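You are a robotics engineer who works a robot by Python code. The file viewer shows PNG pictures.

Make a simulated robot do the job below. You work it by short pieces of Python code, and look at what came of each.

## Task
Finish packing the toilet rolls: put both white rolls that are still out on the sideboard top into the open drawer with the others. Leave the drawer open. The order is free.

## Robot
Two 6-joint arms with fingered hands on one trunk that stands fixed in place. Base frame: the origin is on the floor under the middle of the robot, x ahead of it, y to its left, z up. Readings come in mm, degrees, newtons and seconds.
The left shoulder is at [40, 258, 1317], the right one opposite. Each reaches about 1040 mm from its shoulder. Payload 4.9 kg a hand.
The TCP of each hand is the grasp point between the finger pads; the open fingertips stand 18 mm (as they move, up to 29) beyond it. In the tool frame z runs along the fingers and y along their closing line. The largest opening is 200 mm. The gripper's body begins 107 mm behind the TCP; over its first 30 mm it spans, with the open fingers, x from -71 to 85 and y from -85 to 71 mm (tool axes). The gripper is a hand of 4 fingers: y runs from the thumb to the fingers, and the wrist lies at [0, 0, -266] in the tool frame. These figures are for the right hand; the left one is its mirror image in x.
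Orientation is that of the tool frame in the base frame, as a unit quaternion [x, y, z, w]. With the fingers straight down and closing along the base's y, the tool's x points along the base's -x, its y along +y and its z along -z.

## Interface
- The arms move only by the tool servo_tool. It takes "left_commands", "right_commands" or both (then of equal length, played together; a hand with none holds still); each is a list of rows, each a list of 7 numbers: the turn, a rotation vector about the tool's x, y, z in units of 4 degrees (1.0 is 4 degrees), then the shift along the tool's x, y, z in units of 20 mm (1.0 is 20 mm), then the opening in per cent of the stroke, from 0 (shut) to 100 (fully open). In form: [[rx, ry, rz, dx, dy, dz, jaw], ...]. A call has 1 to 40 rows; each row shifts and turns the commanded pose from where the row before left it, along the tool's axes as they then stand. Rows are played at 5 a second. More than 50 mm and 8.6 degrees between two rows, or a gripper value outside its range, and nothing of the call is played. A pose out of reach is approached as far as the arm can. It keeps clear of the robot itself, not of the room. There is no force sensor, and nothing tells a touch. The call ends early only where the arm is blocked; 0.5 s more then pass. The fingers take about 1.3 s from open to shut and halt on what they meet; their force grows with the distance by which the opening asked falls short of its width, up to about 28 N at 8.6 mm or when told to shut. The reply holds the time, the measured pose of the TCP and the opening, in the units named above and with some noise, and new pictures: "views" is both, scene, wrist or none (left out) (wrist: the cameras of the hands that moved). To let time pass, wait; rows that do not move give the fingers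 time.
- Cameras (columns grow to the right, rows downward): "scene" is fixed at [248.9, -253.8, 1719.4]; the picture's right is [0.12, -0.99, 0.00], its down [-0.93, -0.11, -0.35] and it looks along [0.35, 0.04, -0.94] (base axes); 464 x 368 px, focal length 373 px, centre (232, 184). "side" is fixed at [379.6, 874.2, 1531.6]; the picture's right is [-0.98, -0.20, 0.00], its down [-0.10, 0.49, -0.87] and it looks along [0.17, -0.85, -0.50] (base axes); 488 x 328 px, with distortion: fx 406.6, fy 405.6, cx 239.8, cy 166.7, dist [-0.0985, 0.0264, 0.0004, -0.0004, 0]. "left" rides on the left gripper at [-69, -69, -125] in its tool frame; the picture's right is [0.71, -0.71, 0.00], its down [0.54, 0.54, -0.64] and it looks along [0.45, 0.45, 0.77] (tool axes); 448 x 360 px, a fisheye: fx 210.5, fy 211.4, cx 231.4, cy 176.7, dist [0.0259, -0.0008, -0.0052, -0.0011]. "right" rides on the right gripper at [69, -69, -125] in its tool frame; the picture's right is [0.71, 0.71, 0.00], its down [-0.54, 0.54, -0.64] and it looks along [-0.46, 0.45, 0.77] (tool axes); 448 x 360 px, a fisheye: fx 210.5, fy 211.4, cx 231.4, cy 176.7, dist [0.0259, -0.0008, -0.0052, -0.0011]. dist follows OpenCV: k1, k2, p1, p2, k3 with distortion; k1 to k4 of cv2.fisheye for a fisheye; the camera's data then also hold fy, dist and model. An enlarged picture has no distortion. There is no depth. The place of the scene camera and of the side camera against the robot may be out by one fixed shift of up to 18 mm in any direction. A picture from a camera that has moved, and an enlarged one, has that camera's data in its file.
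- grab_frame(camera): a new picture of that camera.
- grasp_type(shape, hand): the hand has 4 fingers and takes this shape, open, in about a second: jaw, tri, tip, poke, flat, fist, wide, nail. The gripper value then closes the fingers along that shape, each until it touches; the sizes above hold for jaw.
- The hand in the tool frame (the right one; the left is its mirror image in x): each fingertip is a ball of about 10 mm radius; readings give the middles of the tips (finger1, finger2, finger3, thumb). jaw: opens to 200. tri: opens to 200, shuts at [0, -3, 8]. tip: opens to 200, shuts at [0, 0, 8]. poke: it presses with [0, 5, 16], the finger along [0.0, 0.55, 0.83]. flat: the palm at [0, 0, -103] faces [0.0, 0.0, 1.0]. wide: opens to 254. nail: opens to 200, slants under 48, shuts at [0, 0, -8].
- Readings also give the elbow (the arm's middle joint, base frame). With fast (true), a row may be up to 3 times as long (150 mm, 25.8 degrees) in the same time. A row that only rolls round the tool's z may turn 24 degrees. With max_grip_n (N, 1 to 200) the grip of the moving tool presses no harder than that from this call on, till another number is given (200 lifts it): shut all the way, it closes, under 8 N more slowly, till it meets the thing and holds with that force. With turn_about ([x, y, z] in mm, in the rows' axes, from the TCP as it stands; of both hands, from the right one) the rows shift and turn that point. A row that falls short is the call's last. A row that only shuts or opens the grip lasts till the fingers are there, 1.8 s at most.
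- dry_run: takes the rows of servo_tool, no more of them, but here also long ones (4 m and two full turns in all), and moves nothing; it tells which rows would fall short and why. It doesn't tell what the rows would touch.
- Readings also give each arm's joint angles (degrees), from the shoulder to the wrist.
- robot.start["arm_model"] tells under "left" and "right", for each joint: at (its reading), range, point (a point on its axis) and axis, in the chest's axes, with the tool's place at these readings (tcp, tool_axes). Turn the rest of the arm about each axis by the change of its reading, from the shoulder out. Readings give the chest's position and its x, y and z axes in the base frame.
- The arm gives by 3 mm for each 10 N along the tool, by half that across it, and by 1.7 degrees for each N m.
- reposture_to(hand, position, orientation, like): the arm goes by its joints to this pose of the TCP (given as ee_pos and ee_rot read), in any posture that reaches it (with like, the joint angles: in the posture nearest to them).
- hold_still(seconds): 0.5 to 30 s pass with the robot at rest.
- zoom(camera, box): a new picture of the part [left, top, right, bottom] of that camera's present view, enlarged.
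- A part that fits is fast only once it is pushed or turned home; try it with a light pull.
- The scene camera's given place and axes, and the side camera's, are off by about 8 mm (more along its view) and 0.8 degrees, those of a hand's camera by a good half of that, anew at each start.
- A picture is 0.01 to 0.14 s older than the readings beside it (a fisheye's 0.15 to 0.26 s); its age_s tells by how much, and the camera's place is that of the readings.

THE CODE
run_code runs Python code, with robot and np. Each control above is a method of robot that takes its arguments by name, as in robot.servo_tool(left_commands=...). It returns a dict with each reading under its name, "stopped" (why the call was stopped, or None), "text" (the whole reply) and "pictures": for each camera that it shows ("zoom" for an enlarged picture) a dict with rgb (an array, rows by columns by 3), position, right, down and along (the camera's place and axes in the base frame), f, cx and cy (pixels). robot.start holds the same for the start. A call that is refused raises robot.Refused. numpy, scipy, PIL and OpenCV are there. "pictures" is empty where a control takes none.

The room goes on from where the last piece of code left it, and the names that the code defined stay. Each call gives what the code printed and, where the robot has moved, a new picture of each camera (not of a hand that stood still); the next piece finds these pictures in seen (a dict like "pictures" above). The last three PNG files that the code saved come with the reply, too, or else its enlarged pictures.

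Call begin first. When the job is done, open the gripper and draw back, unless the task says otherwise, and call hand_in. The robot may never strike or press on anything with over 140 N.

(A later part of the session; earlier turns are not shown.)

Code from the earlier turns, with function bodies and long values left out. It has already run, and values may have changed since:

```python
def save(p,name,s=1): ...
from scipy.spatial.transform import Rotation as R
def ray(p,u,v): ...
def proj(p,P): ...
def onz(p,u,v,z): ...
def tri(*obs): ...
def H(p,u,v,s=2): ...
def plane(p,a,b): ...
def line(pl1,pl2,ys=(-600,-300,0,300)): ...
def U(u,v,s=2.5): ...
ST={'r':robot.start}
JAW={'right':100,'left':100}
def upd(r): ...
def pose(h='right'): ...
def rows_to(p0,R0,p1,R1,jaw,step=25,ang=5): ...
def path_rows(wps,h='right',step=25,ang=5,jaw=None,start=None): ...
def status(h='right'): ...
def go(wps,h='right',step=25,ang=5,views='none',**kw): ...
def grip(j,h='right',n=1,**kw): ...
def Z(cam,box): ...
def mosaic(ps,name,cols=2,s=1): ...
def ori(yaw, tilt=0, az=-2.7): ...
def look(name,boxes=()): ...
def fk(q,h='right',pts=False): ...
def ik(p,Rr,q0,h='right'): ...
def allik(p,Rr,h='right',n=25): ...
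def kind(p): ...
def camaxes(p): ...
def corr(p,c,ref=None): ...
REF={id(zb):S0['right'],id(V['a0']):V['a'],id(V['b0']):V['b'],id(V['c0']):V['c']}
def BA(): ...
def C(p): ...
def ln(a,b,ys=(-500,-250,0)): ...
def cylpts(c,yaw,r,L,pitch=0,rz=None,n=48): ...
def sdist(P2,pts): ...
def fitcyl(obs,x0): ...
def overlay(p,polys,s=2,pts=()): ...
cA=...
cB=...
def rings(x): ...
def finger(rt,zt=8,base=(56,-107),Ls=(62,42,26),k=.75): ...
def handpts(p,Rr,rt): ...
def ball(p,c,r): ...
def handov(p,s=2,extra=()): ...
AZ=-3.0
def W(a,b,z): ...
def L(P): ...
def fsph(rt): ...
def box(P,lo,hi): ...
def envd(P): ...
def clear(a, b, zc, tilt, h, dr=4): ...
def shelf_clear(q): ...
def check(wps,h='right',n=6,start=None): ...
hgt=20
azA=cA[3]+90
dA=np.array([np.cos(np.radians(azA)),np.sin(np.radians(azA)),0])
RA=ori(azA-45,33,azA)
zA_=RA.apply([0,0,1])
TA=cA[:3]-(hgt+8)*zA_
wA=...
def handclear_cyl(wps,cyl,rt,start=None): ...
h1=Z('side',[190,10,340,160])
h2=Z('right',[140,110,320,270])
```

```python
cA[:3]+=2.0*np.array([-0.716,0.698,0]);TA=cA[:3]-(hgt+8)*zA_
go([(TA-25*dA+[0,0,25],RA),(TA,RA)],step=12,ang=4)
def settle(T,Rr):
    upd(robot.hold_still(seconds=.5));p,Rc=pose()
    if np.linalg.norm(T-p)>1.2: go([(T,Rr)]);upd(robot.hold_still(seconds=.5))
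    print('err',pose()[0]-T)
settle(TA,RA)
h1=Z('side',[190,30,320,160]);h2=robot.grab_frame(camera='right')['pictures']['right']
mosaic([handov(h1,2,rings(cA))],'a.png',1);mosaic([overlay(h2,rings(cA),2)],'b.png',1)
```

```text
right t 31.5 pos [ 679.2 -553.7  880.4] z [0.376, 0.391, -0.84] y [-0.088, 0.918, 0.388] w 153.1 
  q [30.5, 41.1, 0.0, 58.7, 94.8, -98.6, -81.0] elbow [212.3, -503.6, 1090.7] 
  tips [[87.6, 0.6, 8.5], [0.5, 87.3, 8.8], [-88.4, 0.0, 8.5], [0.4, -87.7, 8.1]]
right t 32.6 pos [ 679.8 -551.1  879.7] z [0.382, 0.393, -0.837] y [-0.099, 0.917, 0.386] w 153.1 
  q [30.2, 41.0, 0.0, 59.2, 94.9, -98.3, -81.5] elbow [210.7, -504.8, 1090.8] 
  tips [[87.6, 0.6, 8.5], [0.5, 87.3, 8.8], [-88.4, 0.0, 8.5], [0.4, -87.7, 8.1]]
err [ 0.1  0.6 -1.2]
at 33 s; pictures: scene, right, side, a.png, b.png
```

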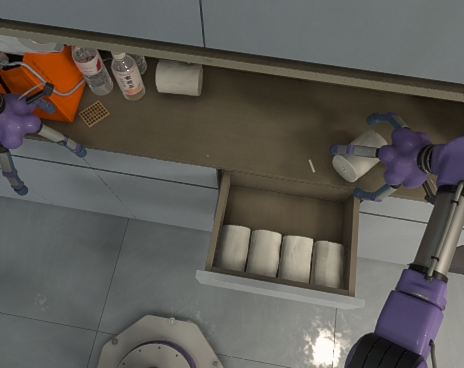

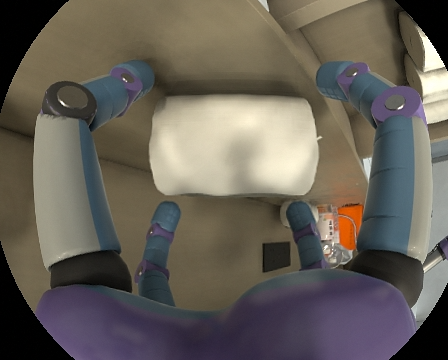

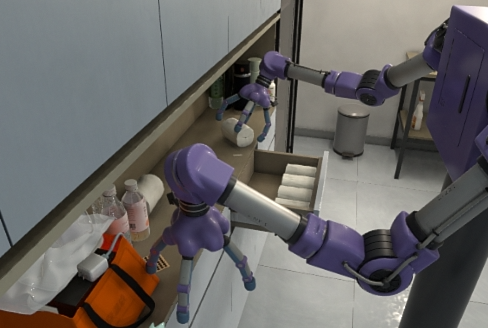

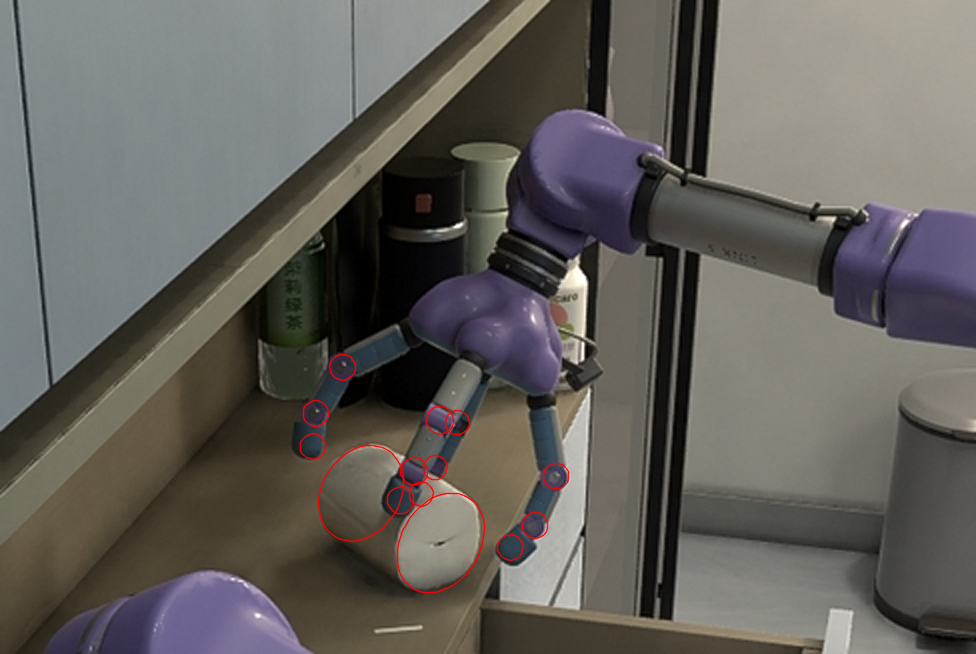

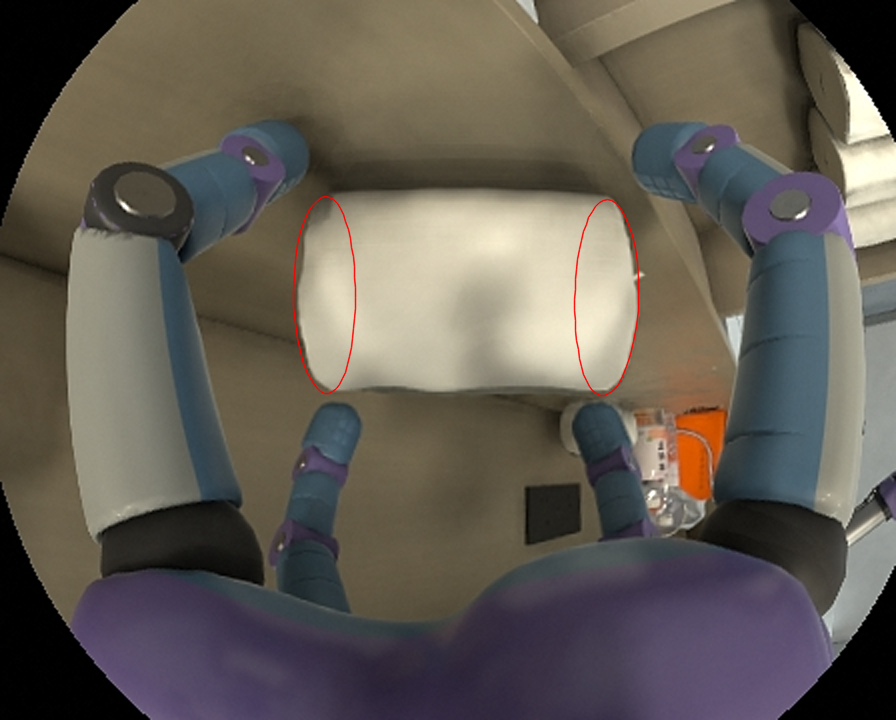

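```python
rows=[[0,0,0,0,0,0,j] for j in (72,67,63,60,57,54,51,48,45,45)]
r=upd(robot.servo_tool(right_commands=rows,max_grip_n=12));JAW['right']=45
upd(robot.hold_still(seconds=.5));status()
h1=Z('side',[200,80,290,160]);h2=robot.grab_frame(camera='right')['pictures']['right']
mosaic([overlay(h1,rings(cA),2)],'a.png',1);mosaic([overlay(h2,rings(cA),2)],'b.png',1)
```

```text
right t 37.8 pos [ 679.8 -551.1  880.2] z [0.382, 0.393, -0.837] y [-0.099, 0.917, 0.386] w 81.0 
  q [30.3, 41.0, 0.0, 59.2, 94.9, -98.3, -81.4] elbow [210.7, -504.8, 1090.8] 
  tips [[51.0, -0.2, 7.9], [-1.1, 52.1, 9.2], [-50.3, 2.2, 8.2], [0.4, -51.0, 9.4]]
at 38 s; pictures: scene, right, side, a.png, b.png
```

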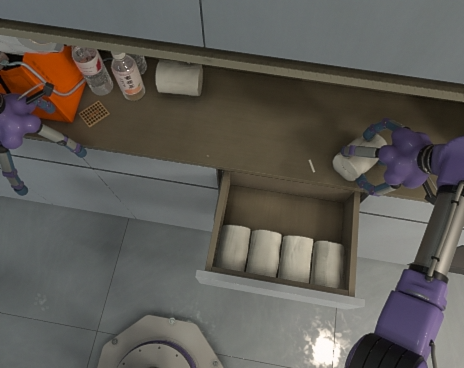

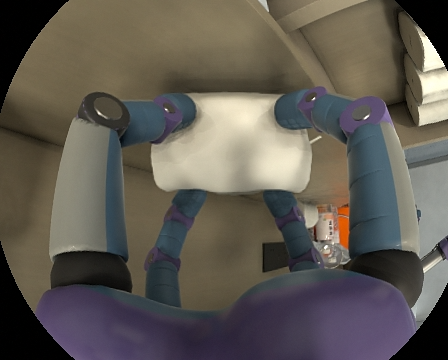

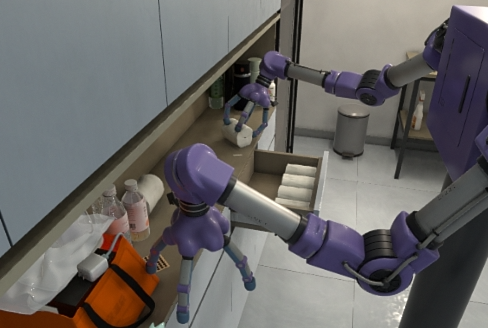

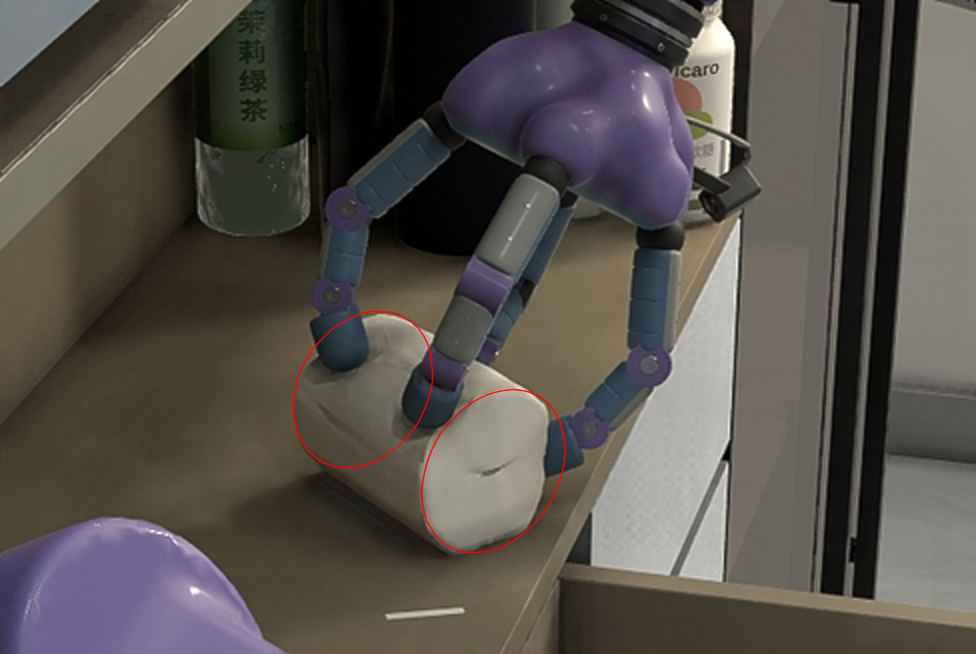

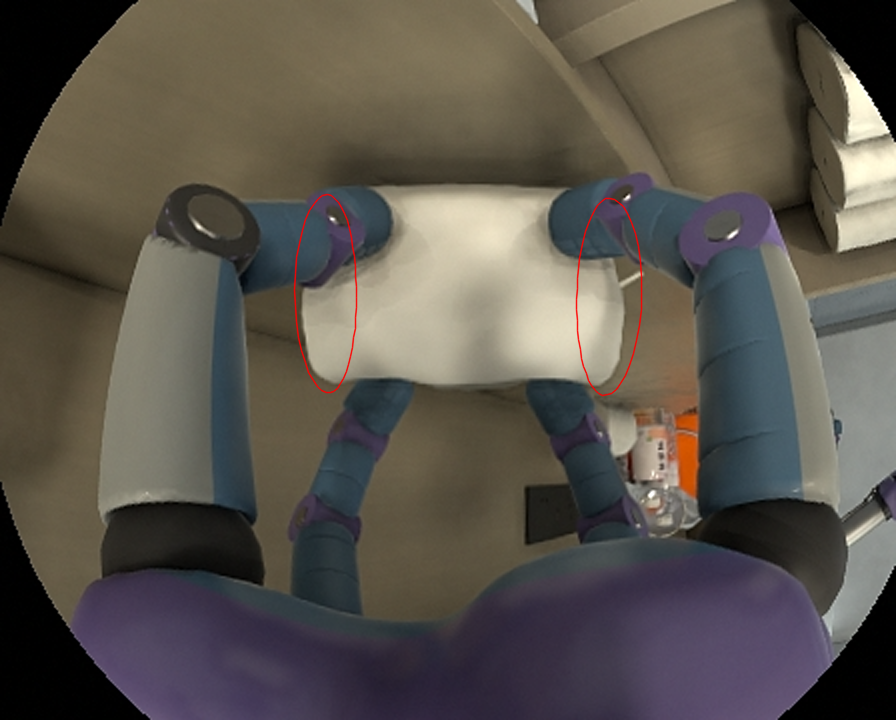

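```python
go([(TA+[0,0,20],RA)],step=5)
upd(robot.hold_still(seconds=1.0));status()
h1=Z('side',[200,80,290,160]);h2=robot.grab_frame(camera='right')['pictures']['right']
cc=cA.copy();cc[2]+=20
mosaic([overlay(h1,rings(cc),2)],'a.png',1);mosaic([overlay(h2,rings(cc),2)],'b.png',1)
```

```text
right t 42.3 pos [ 680.2 -548.5  900.7] z [0.382, 0.389, -0.838] y [-0.088, 0.918, 0.386] w 81.9 
  q [30.2, 42.0, 0.0, 61.9, 96.1, -100.1, -77.9] elbow [208.9, -507.5, 1092.4] 
  tips [[52.1, -0.5, 8.1], [-1.2, 52.0, 8.3], [-50.3, 2.2, 8.2], [-0.5, -51.6, 8.3]]
right t 43.3 pos [ 680.  -548.7  900.4] z [0.382, 0.389, -0.838] y [-0.088, 0.918, 0.386] w 81.9 
  q [30.3, 42.0, 0.0, 61.8, 96.1, -100.1, -77.9] elbow [208.9, -507.5, 1092.4] 
  tips [[52.1, -0.5, 8.1], [-1.2, 52.0, 8.3], [-50.3, 2.2, 8.2], [-0.5, -51.6, 8.3]]
at 44 s; pictures: scene, right, side, a.png, b.png
```

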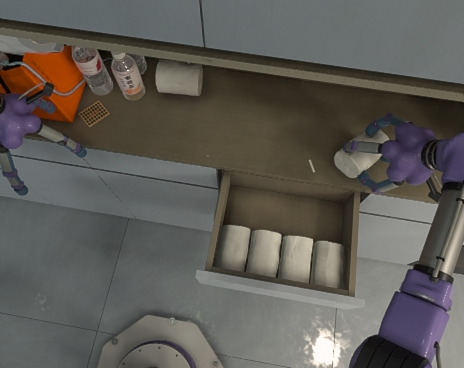

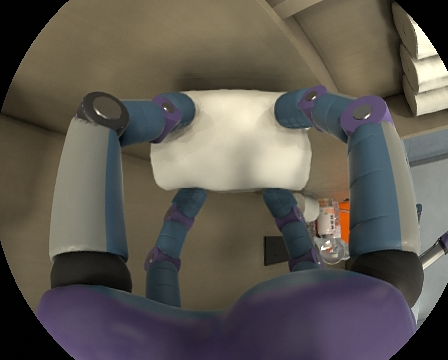

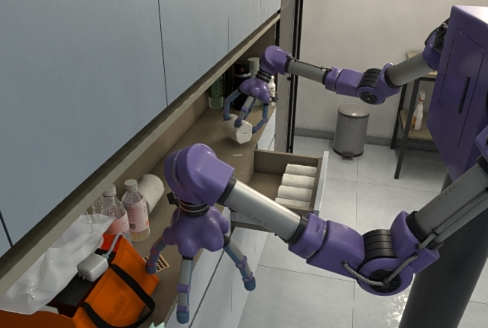

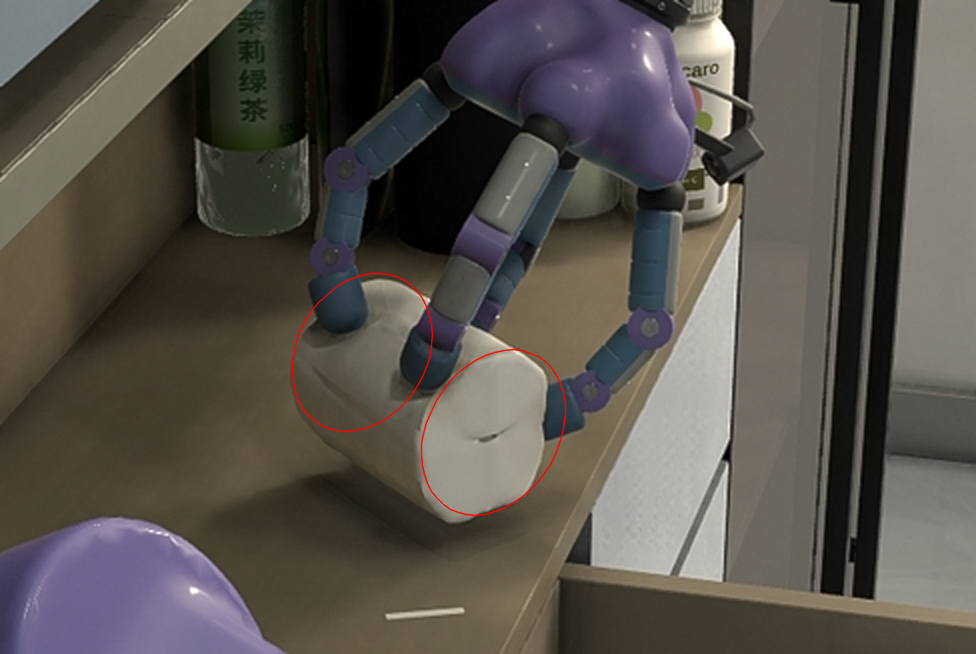

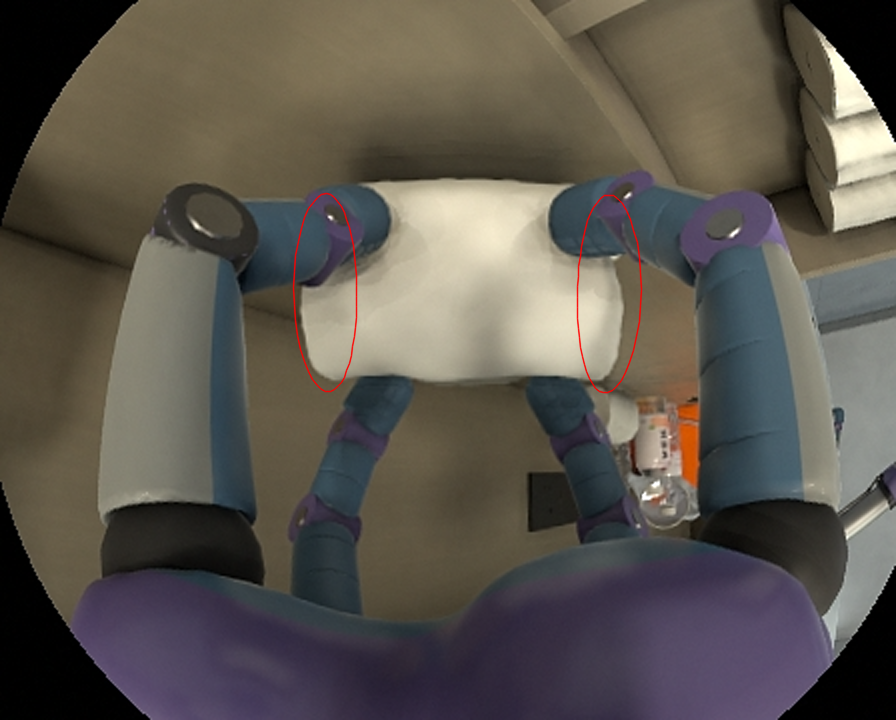

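```python
def clear2(a,b,zc,tilt,h,rt):
    Rr=ori(-45,tilt,0);S,rad=fsph(rt)
    tcp=np.array([a,b,zc])-Rr.apply([0,0,h+8]);P=tcp+Rr.apply(S)
    return {k:round(float((v-rad).min()),1) for k,v in envd(P).items()}
for drop in (0,5,10,15,20):
    for b in (-208,-220,-230,-245):
        best=max(((min(clear2(a,b,720+drop,t,25,65).values()),a,t) for a in range(-95,-55,2) for t in range(-4,24,2)))
        print(drop,b,best,min(clear2(best[1],b,720+drop,best[2],25,52).values()),end=' | ')
    print()
```

```text
0 -208 (-2.5, -85, -2) 2.2 | 0 -220 (-3.4, -57, 16) 1.4 | 0 -230 (-3.9, -57, 16) 1.4 | 0 -245 (-3.4, -57, 16) 1.4 | 
5 -208 (-0.2, -87, -2) 4.2 | 5 -220 (-2.8, -59, 16) 3.3 | 5 -230 (-3.1, -59, 16) 2.4 | 5 -245 (-2.9, -57, 18) 1.8 | 
10 -208 (2.2, -93, -4) 6.2 | 10 -220 (-1.5, -73, 6) 2.3 | 10 -230 (-2.3, -75, 4) 1.1 | 10 -245 (-2.3, -75, 4) 1.1 | 
15 -208 (5.0, -95, -4) 7.9 | 15 -220 (0.8, -75, 6) 5.1 | 15 -230 (-0.3, -77, 4) 4.0 | 15 -245 (-0.5, -71, 8) 4.0 | 
20 -208 (8.3, -95, -2) 10.0 | 20 -220 (3.4, -93, -4) 7.1 | 20 -230 (1.6, -79, 4) 6.5 | 20 -245 (1.4, -73, 8) 6.6 |
at 44 s; pictures: none, as the robot has not moved
```

```python
RP=ori(AZ-45,3,AZ)
def tcp_for(a,b,zc,Rr=None,h=25): Rr=Rr or RP;return W(a,b,zc)-Rr.apply([0,0,h+8])
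w=[(TA-40*dA+[0,0,28],RA),([570,-600,912],ori(azA-45-8,22,azA-8)),([530,-520,905],ori(-30,10,15)),(tcp_for(-95,-220,850),RP)]
check(w)
handclear_cyl(w,cB,52)
```

```text
[ 652.1 -580.2  908.8] err 0.0 shelf 18.0 q [  26.6   47.2    0.    63.4  102.  -100.   -79.2] elbow [ 182.9 -531.8 1105. ] wrist [ 551.  -683.8 1131.6]
[ 570. -600.  912.] err 0.0 shelf 28.0 q [  8.7  60.8   0.   81.9 104.1 -94.7 -62.2] elbow [  99.9 -583.9 1142.2] wrist [ 491.2 -660.9 1158.3]
[ 530. -520.  905.] err 0.0 shelf 63.0 q [   5.2   55.2    0.   100.4   93.6 -111.1  -15.1] elbow [  91.8 -564.6 1108.2] wrist [ 485.4 -531.9 1166.7]
[ 536.9 -430.6  883. ] err 0.0 shelf 46.3 q [  13.7   31.7    0.   101.3   89.2 -142.7   20.2] elbow [ 147.  -454.1 1016.4] wrist [ 523.  -429.8 1148.3]
every row is in reach
  roll 405.5 furniture 45.6
  roll 446.5 furniture 54.0
  roll 432.5 furniture 76.2
  roll 349.5 furniture 68.0
at 44 s; pictures: scene, side
```

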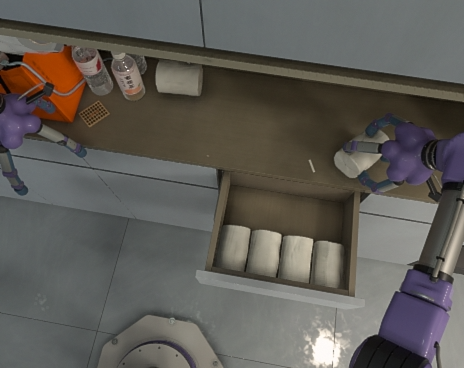

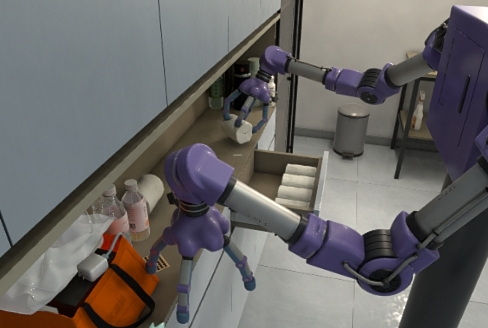

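```python
go(w,step=14,ang=3)
upd(robot.hold_still(seconds=.5));status()
h1=Z('side',[220,90,340,220]);h2=robot.grab_frame(camera='right')['pictures']['right']
strip=np.array([W(-140,0,760),W(-140,-333,760),W(-8,-333,817),W(-8,0,817)])
mosaic([handov(h1,2)],'a.png',1);mosaic([overlay(h2,[],2)],'b.png',1)
```

```text
right t 49.4 pos [ 537.9 -435.   884.5] z [0.047, -0.003, -0.999] y [0.74, 0.672, 0.032] w 81.6 
  q [13.9, 32.2, 0.0, 101.0, 89.8, -143.0, 20.2] elbow [147.9, -457.2, 1020.7] 
  tips [[52.1, -0.5, 8.1], [-1.2, 52.0, 8.3], [-50.3, 2.2, 8.2], [-0.5, -51.6, 8.3]]
right t 50.0 pos [ 537.8 -435.   884.4] z [0.049, -0.004, -0.999] y [0.74, 0.672, 0.033] w 81.6 
  q [13.9, 32.1, 0.0, 100.9, 89.9, -143.1, 20.1] elbow [146.6, -456.6, 1019.8] 
  tips [[52.1, -0.5, 8.1], [-1.2, 52.0, 8.3], [-50.3, 2.2, 8.2], [-0.5, -51.6, 8.3]]
at 50 s; pictures: scene, right, side, a.png, b.png
```

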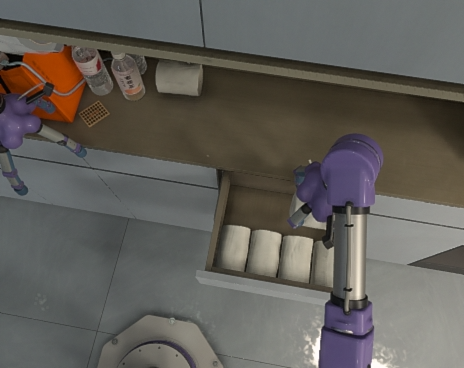

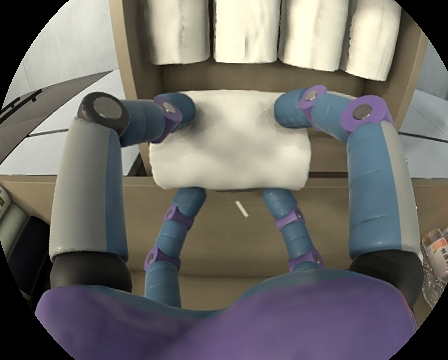

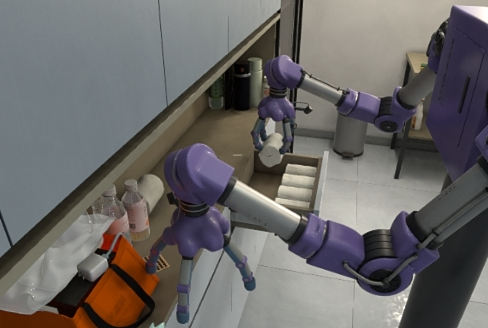

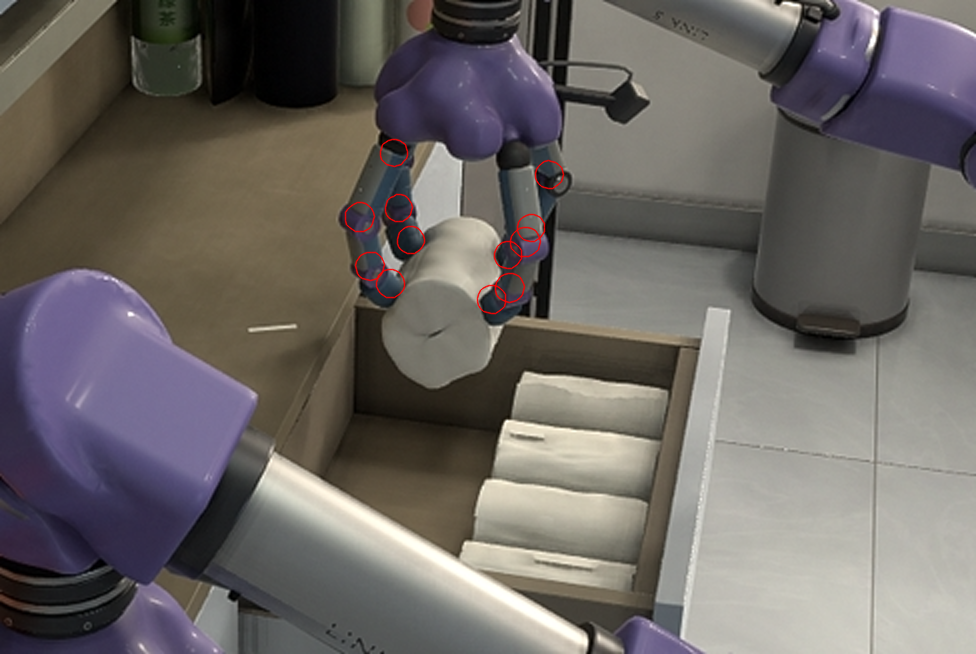

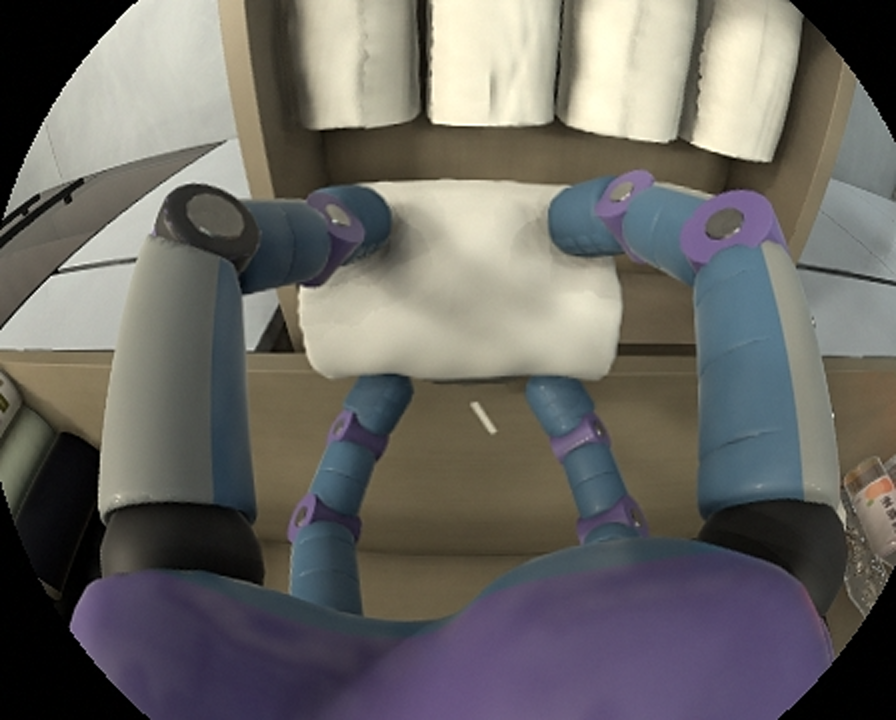

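```python
print(clear2(-83,-218,730,2,25,52),clear2(-83,-218,730,2,25,65))
RP=ori(AZ-45,2,AZ)
go([(tcp_for(-84,-218,810),RP),(tcp_for(-84,-218,755),RP)],step=10)
settle(tcp_for(-84,-218,755),RP)
h1=Z('side',[230,130,330,220]);h2=robot.grab_frame(camera='right')['pictures']['right']
mosaic([overlay(h1,[],2)],'a.png',1);mosaic([overlay(h2,[],2)],'b.png',1)
h3=Z('scene',[250,150,370,280]);save(h3,'c.png',2)
```

```text
{'back': 20.5, 'top': 6.1, 'side': 49.2, 'nb': 3.9} {'back': 14.1, 'top': 2.1, 'side': 43.5, 'nb': -3.1}
right t 52.6 pos [ 547.1 -427.1  786.7] z [0.039, -0.002, -0.999] y [0.744, 0.667, 0.027] w 81.6 
  q [12.0, 25.0, 0.0, 90.9, 69.1, -125.4, 2.6] elbow [142.4, -417.8, 993.5] 
  tips [[52.1, -0.5, 8.1], [-1.2, 52.0, 8.3], [-50.3, 2.2, 8.2], [-0.5, -51.6, 8.3]]
right t 53.7 pos [ 548.4 -429.3  789. ] z [0.03, -0.0, -1.0] y [0.743, 0.668, 0.022] w 81.6 
  q [12.6, 25.0, 0.0, 90.3, 69.5, -126.3, 2.9] elbow [146.9, -415.2, 993.1] 
  tips [[52.1, -0.5, 8.1], [-1.2, 52.0, 8.3], [-50.3, 2.2, 8.2], [-0.5, -51.6, 8.3]]
err [-0.4  0.   0.9]
at 55 s; pictures: scene, right, side, a.png, b.png, c.png
```

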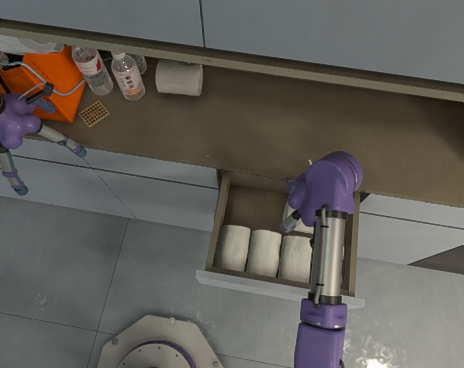

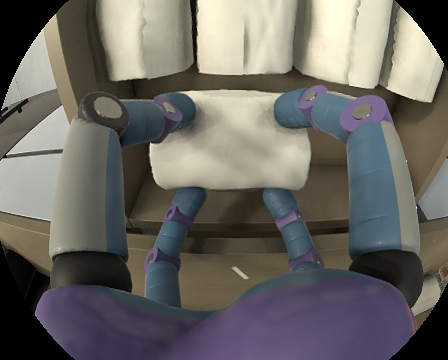

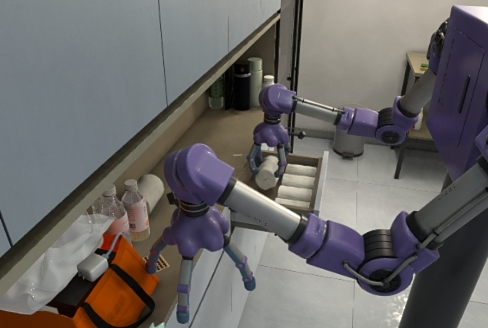

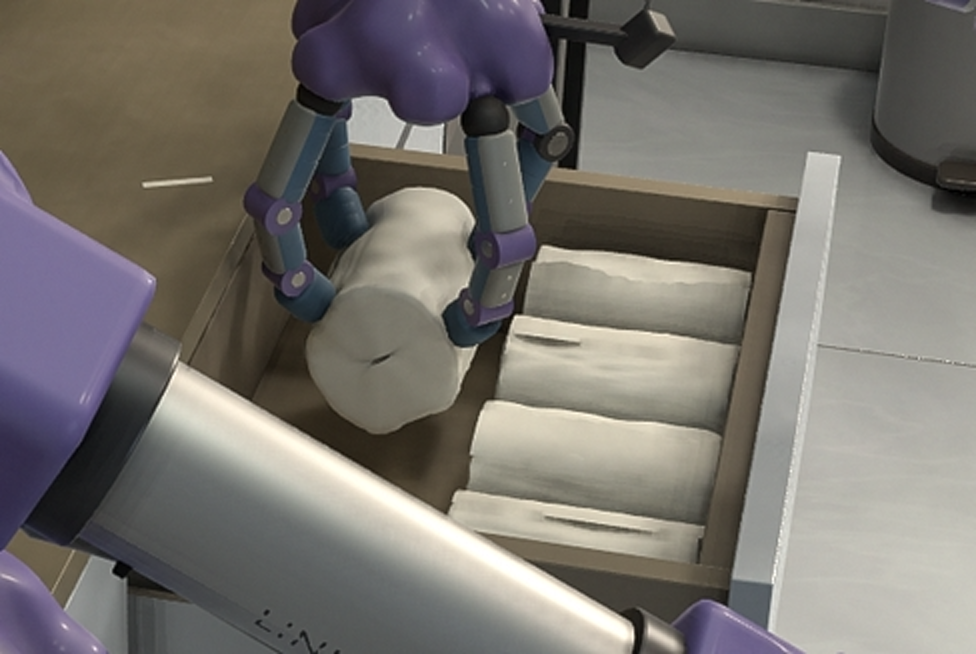

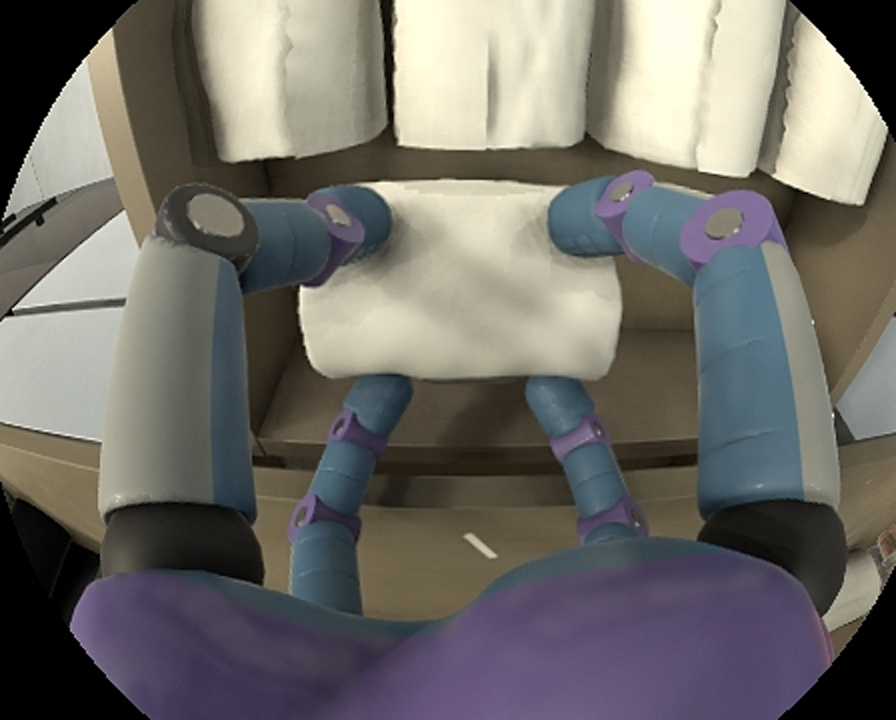

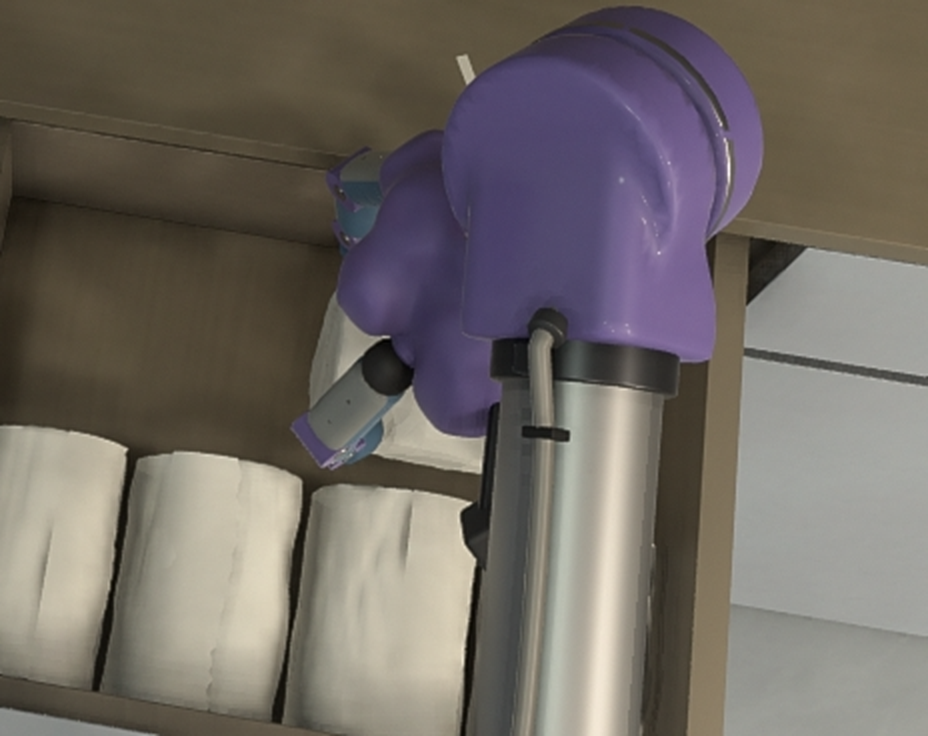

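```python
print(clear2(-86,-212,728,1,25,52),clear2(-86,-212,728,1,25,65))
RP=ori(AZ-45,1,AZ)
go([(tcp_for(-86,-212,750),RP),(tcp_for(-86,-212,728),RP)],step=5)
upd(robot.hold_still(seconds=.5));print(pose()[0]-tcp_for(-86,-212,728))
h1=Z('side',[230,130,330,220]);h2=robot.grab_frame(camera='right')['pictures']['right']
save(h1,'a.png',2)
rows=[[0,0,0,0,0,0,j] for j in (47,49,51,53,55,55,55)]
r=upd(robot.servo_tool(right_commands=rows));JAW['right']=55
upd(robot.hold_still(seconds=.8));status()
h1=Z('side',[230,130,330,220]);h2=robot.grab_frame(camera='right')['pictures']['right']
save(h1,'b.png',2);save(h2,'c.png',2)
```

```text
{'back': 22.1, 'top': 7.6, 'side': 54.7, 'nb': 4.8} {'back': 15.7, 'top': 3.4, 'side': 49.2, 'nb': -2.4}
right t 56.4 pos [ 548.4 -423.9  759.8] z [0.015, -0.0, -1.0] y [0.742, 0.67, 0.011] w 81.2 
  q [12.6, 22.7, 0.0, 86.8, 64.9, -122.5, -1.0] elbow [145.6, -401.2, 985.9] 
  tips [[51.2, -0.9, 8.9], [-1.2, 52.0, 8.3], [-50.3, 2.2, 8.2], [-0.5, -51.6, 8.3]]
[ 0.9 -0.6 -1.5]
right t 60.6 pos [ 548.3 -423.8  760. ] z [0.015, -0.0, -1.0] y [0.742, 0.67, 0.011] w 108.9 
  q [12.6, 22.7, 0.0, 86.9, 64.9, -122.5, -1.0] elbow [145.6, -401.2, 985.9] 
  tips [[63.6, 0.4, 8.3], [0.6, 64.3, 7.6], [-64.3, 0.5, 8.1], [0.0, -63.6, 7.6]]
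at 61 s; pictures: scene, right, side, a.png, b.png, c.png
```

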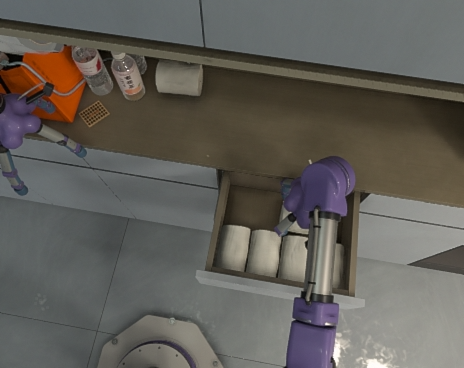

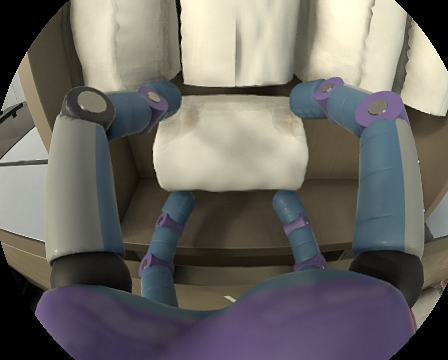

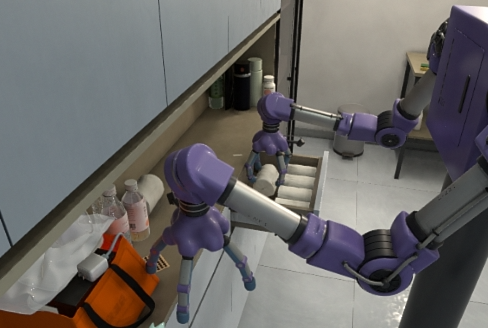

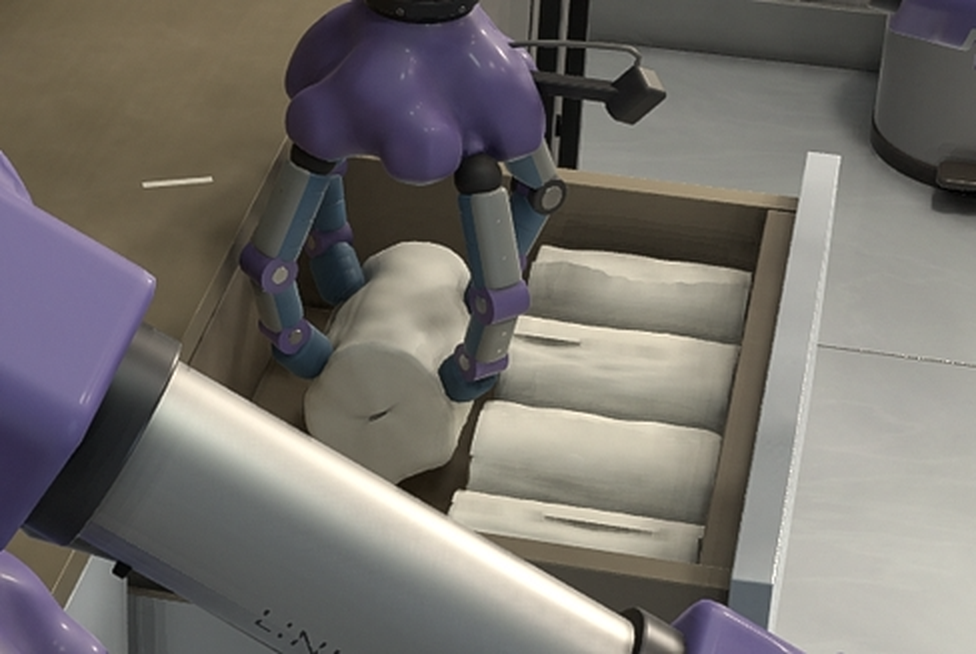

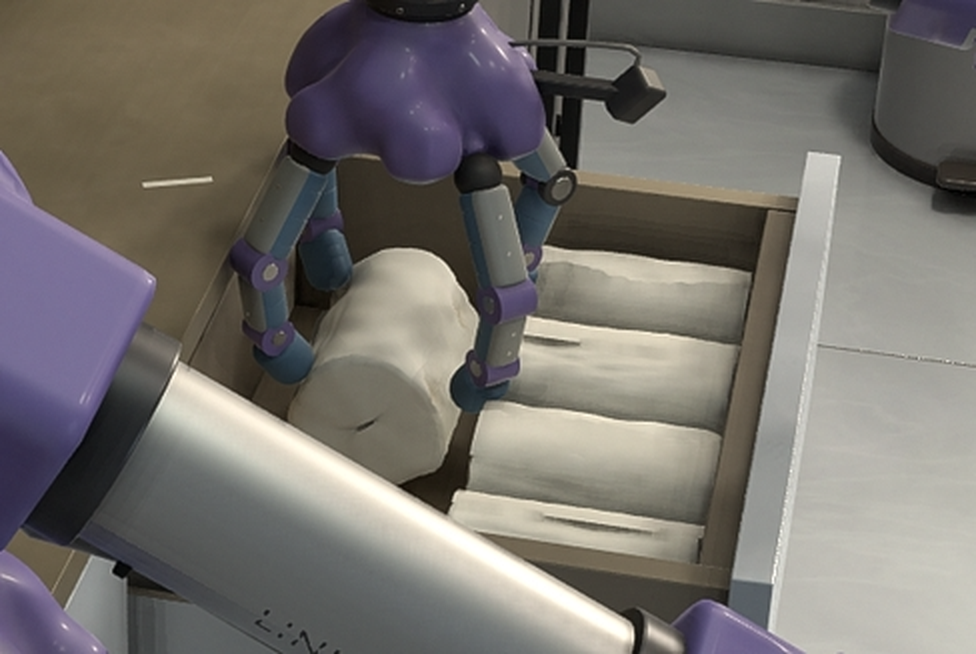

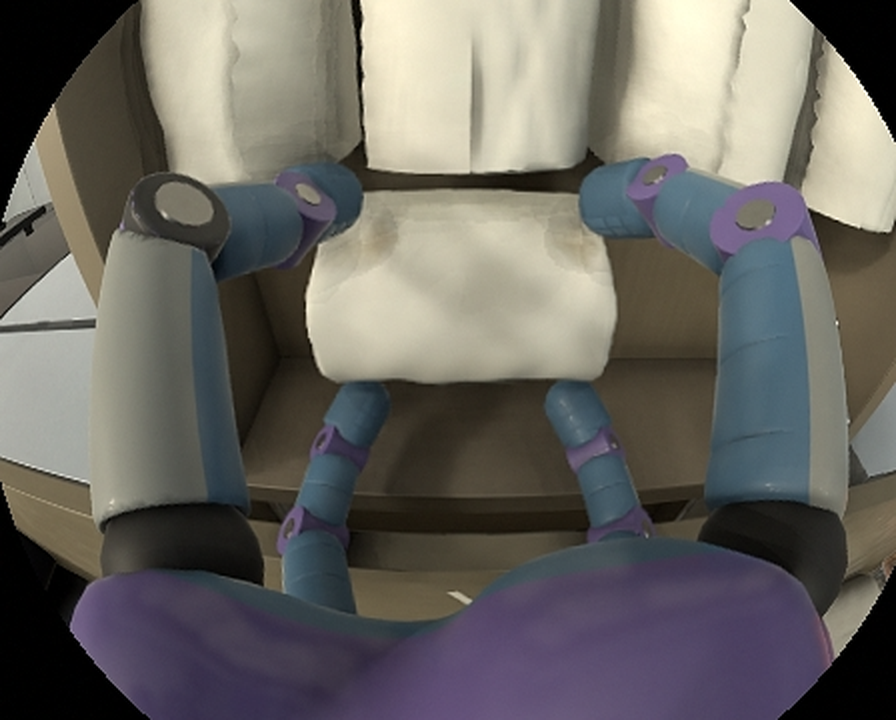

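```python
p,_=pose()
go([(p+[0,0,30],RP)],step=6)
go([(p+[-10,0,135],RP)],step=18)
azB=cB[3]-90;RB=ori(azB-45,36,azB);zB_=RB.apply([0,0,1]);TB=cB[:3]-(hgt+8)*zB_
dB=np.array([np.cos(np.radians(azB)),np.sin(np.radians(azB)),0])
wB=[([600,-380,915],ori(-47,25)),([690,-270,915],RB),([760,-130,912],RB),(TB-80*dB+[0,0,28],RB),(TB-25*dB+[0,0,25],RB),(TB,RB)]
check(wB);handclear_cyl(wB,cB,85)
```

```text
right t 62.0 pos [ 547.7 -422.1  790.5] z [0.015, -0.0, -1.0] y [0.742, 0.67, 0.011] w 109.0 
  q [13.1, 24.1, 0.0, 90.5, 70.1, -128.5, 4.2] elbow [148.2, -413.6, 992.4] 
  tips [[63.6, 0.4, 8.3], [0.6, 64.3, 7.6], [-64.3, 0.5, 8.1], [0.0, -63.6, 7.6]]
right t 63.8 pos [ 538.1 -424.5  895.7] z [0.02, 0.0, -1.0] y [0.742, 0.67, 0.015] w 109.0 
  q [16.2, 30.2, 0.0, 100.7, 95.4, -151.7, 27.0] elbow [165.6, -448.1, 1017.3] 
  tips [[63.6, 0.4, 8.3], [0.6, 64.3, 7.6], [-64.3, 0.5, 8.1], [0.0, -63.6, 7.6]]
[ 600. -380.  915.] err 0.0 shelf 39.0 q [   9.4   26.7    0.   111.2   62.5 -114.7    4. ] elbow [ 126.6 -425.6  993.6] wrist [ 487.8 -374.6 1155.8]
[ 690. -270.  915.] err 0.0 shelf 54.0 q [ 15.3   2.4   0.  103.7  33.2 -99.8 -14.1] elbow [ 169.7 -273.9  966.2] wrist [ 533.8 -271.2 1129.9]
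[ 760. -130.  912.] err 0.0 shelf 14.8 q [ 25.4 -17.    0.   86.1   9.7 -90.2 -17.6] elbow [ 222.8 -148.8 1009.1] wrist [ 603.8 -131.2 1126.9]
[774.8 -51.1 908.7] err 9.7 shelf 11.9 q [ 29.8 -23.    0.   76.4   2.  -85.2 -15.6] elbow [ 239.1 -112.3 1035.4] wrist [ 625.4  -63.2 1123.5]
[829.8 -50.6 905.7] err 5.3 shelf 10.8 q [ 39.  -20.5   0.   62.    0.3 -79.  -12.8] elbow [ 285.5 -127.5 1066.2] wrist [ 673.7  -51.8 1120.6]
[854.8 -50.4 880.7] err 0.0 shelf 16.6 q [ 44.  -18.5   0.   50.7  -1.  -71.5 -12.4] elbow [ 309.4 -139.7 1085.4] wrist [ 698.7  -51.6 1095.6]
right hand would fall short: row 10, 11, 12, 13 (row 10: the arm would meet the robot's body; short by 30.0 mm and 0.0 degrees; no clear posture reaches the last pose from here; it does with the tool turned by [12.0, 0.0, 9.0] degrees about the base axes)
  roll 270.3 furniture 65.9
  roll 140.8 furniture 45.2
  roll 47.6 furniture 42.2
  roll 36.7 furniture 38.9
  roll 23.4 furniture 35.9
  roll 9.8 furniture 10.9
at 64 s; pictures: scene, right, side
```

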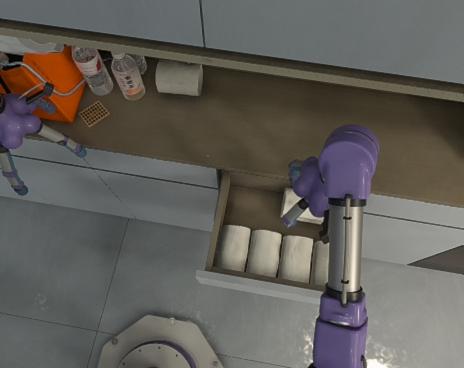

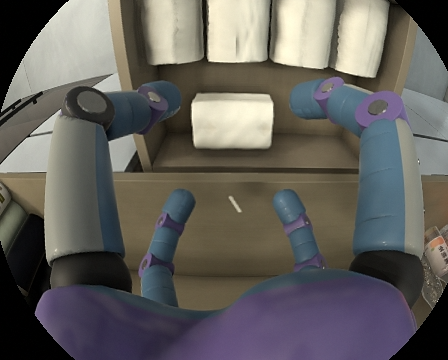

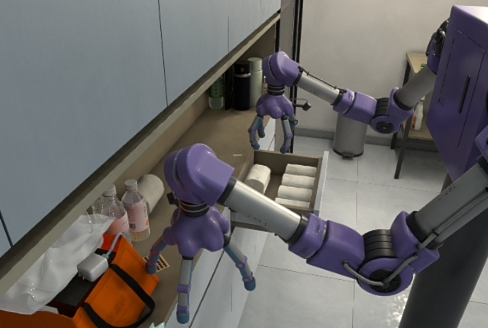

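```python
def oriB(t,s,yw=0):
    # t: tilt about roll axis, s: sideways lean (wrist toward -y) about the tool's across axis, yw: yaw
    Rb=ori(azB-45+yw,t,azB+yw);ax=Rb.apply(np.array([-1,1,0])/np.sqrt(2))
    return R.from_rotvec(ax*np.radians(s))*Rb
print(oriB(36,10).apply([0,0,1]))
def dry(wps):
    rows=path_rows(wps,step=45,ang=8);return robot.dry_run(right_commands=rows)['text'].split('\n')[0]
for t,s,yw in [(36,0,0),(36,5,0),(36,8,0),(36,12,0),(36,0,10),(36,4,6),(36,6,8),(30,8,0),(42,8,0)]:
    Rb=oriB(t,s,yw);T=cB[:3]-(hgt+8)*Rb.apply([0,0,1])
    q,e=ik(T,Rb,[44,-18,0,50,-1,-71,-12])
    print((t,s,yw),q,round(e,1),dry([wB[0],wB[1],(T+[-10,-100,25],Rb),(T+[0,0,10],Rb),(T,Rb)])[:200])
```

```text
[ 0.6  0.2 -0.8]
(36, 0, 0) [ 44.  -18.5   0.   50.7  -1.  -71.5 -12.4] 0.0 right hand would fall short: row 15 (row 15: the arm would meet the robot's body; short by 30.0 mm and 0.0 degrees; no clear posture reaches the last pose from here; it does with the tool turned by [1
(36, 5, 0) [ 42.9 -16.5   0.   53.1   7.1 -71.5 -17.3] 0.0 every row is in reach
(36, 8, 0) [ 42.6 -15.1   0.   54.   12.  -71.5 -20. ] 0.0 every row is in reach
(36, 12, 0) [ 42.3 -13.3   0.   54.5  18.7 -71.4 -23.6] 0.0 every row is in reach
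(36, 0, 10) [ 43.2 -16.    0.   52.9   8.8 -71.9 -26. ] 0.0 every row is in reach
(36, 4, 6) [ 43.1 -15.3   0.   53.3  11.5 -72.  -24.2] 0.0 every row is in reach
(36, 6, 8) [ 43.3 -13.8   0.   53.3  17.  -72.4 -28.4] 0.0 every row is in reach
(30, 8, 0) [ 48.8 -14.2   0.   45.8  15.7 -76.4 -16.8] 0.0 every row is in reach
(42, 8, 0) [ 37.3 -15.9   0.   59.7   8.4 -64.9 -23.7] 0.0 right hand would fall short: row 15 (row 15: the arm would meet the robot's body; short by 11.0 mm and 0.0 degrees; no clear posture reaches the last pose from here; it does with the tool turned by [1
at 64 s; pictures: scene, side
```

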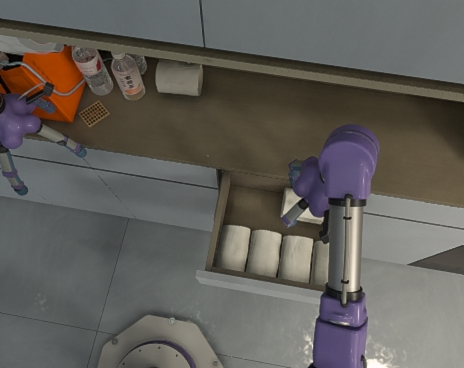

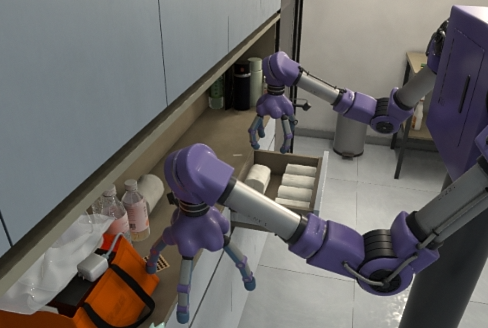

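```python
RB=oriB(36,6,2);zB_=RB.apply([0,0,1]);TB=cB[:3]-(hgt+8)*zB_
wB=[([600,-380,910],ori(-47,25)),([690,-270,905],RB),(TB+[-40,-130,18],RB),(TB+[-8,-50,15],RB),(TB+[-3,-10,10],RB),(TB,RB)]
check(wB);handclear_cyl(wB,cB,87)
grip(77)
go(wB[:2],step=22,ang=4)
upd(robot.hold_still(seconds=.5))
def wristov(p):
    P=fk(ST['r']['right_joint angles'],pts=True)[2];return handov(p,2,[ball(p,P[5],70),np.array([W(-8,b,1203) for b in (-400,0,400,600)])])
h1=Z('side',[150,20,330,220]);mosaic([wristov(h1)],'a.png',1)
```

```text
[ 600. -380.  910.] err 0.0 shelf 39.3 q [   9.    26.4    0.   110.9   61.8 -113.9    3.4] elbow [ 124.8 -424.2  992.4] wrist [ 487.8 -374.6 1150.8]
[ 690. -270.  905.] err 0.0 shelf 57.9 q [ 14.8   8.3   0.  102.1  44.8 -97.  -17. ] elbow [ 166.2 -311.8  968.6] wrist [ 536.  -304.4 1118.8]
[ 815.1 -183.9  898.5] err 0.0 shelf 19.6 q [ 33.3  -4.4   0.   74.   27.8 -85.1 -23.5] elbow [ 271.8 -229.3 1024.4] wrist [ 661.1 -218.3 1112.3]
[ 847.1 -103.9  895.5] err 0.0 shelf 21.2 q [ 39.9 -11.7   0.   61.7  17.3 -77.8 -22.3] elbow [ 299.6 -182.5 1058. ] wrist [ 693.1 -138.3 1109.3]
[852.1 -63.9 890.5] err 0.0 shelf 24.5 q [ 41.9 -15.    0.   56.7  12.4 -74.3 -20.8] elbow [ 305.4 -161.8 1071. ] wrist [ 698.1  -98.3 1104.3]
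[855.1 -53.9 880.5] err 0.0 shelf 30.4 q [ 42.8 -15.5   0.   53.5  10.8 -71.7 -20.8] elbow [ 308.5 -158.5 1075.8] wrist [ 701.1  -88.3 1094.3]
every row is in reach
  roll 267.6 furniture 65.4
  roll 139.9 furniture 29.2
  roll 24.5 furniture 22.7
  roll 20.4 furniture 19.7
  roll 14.7 furniture 14.7
  roll 9.1 furniture 4.7
w 150.4 [[86.5, 0.7, 7.6], [-0.1, 87.3, 7.5], [-87.3, -0.3, 7.7], [0.2, -86.3, 8.5]]
right t 68.1 pos [ 688.6 -272.   903.2] z [0.582, 0.127, -0.803] y [0.499, 0.725, 0.475] w 150.3 
  q [14.5, 8.5, 0.0, 102.1, 44.6, -96.4, -17.2] elbow [165.2, -312.9, 967.6] 
  tips [[86.5, 0.7, 7.6], [-0.1, 87.3, 7.5], [-87.3, -0.3, 7.7], [0.2, -86.3, 8.5]]
at 69 s; pictures: scene, right, side, a.png
```

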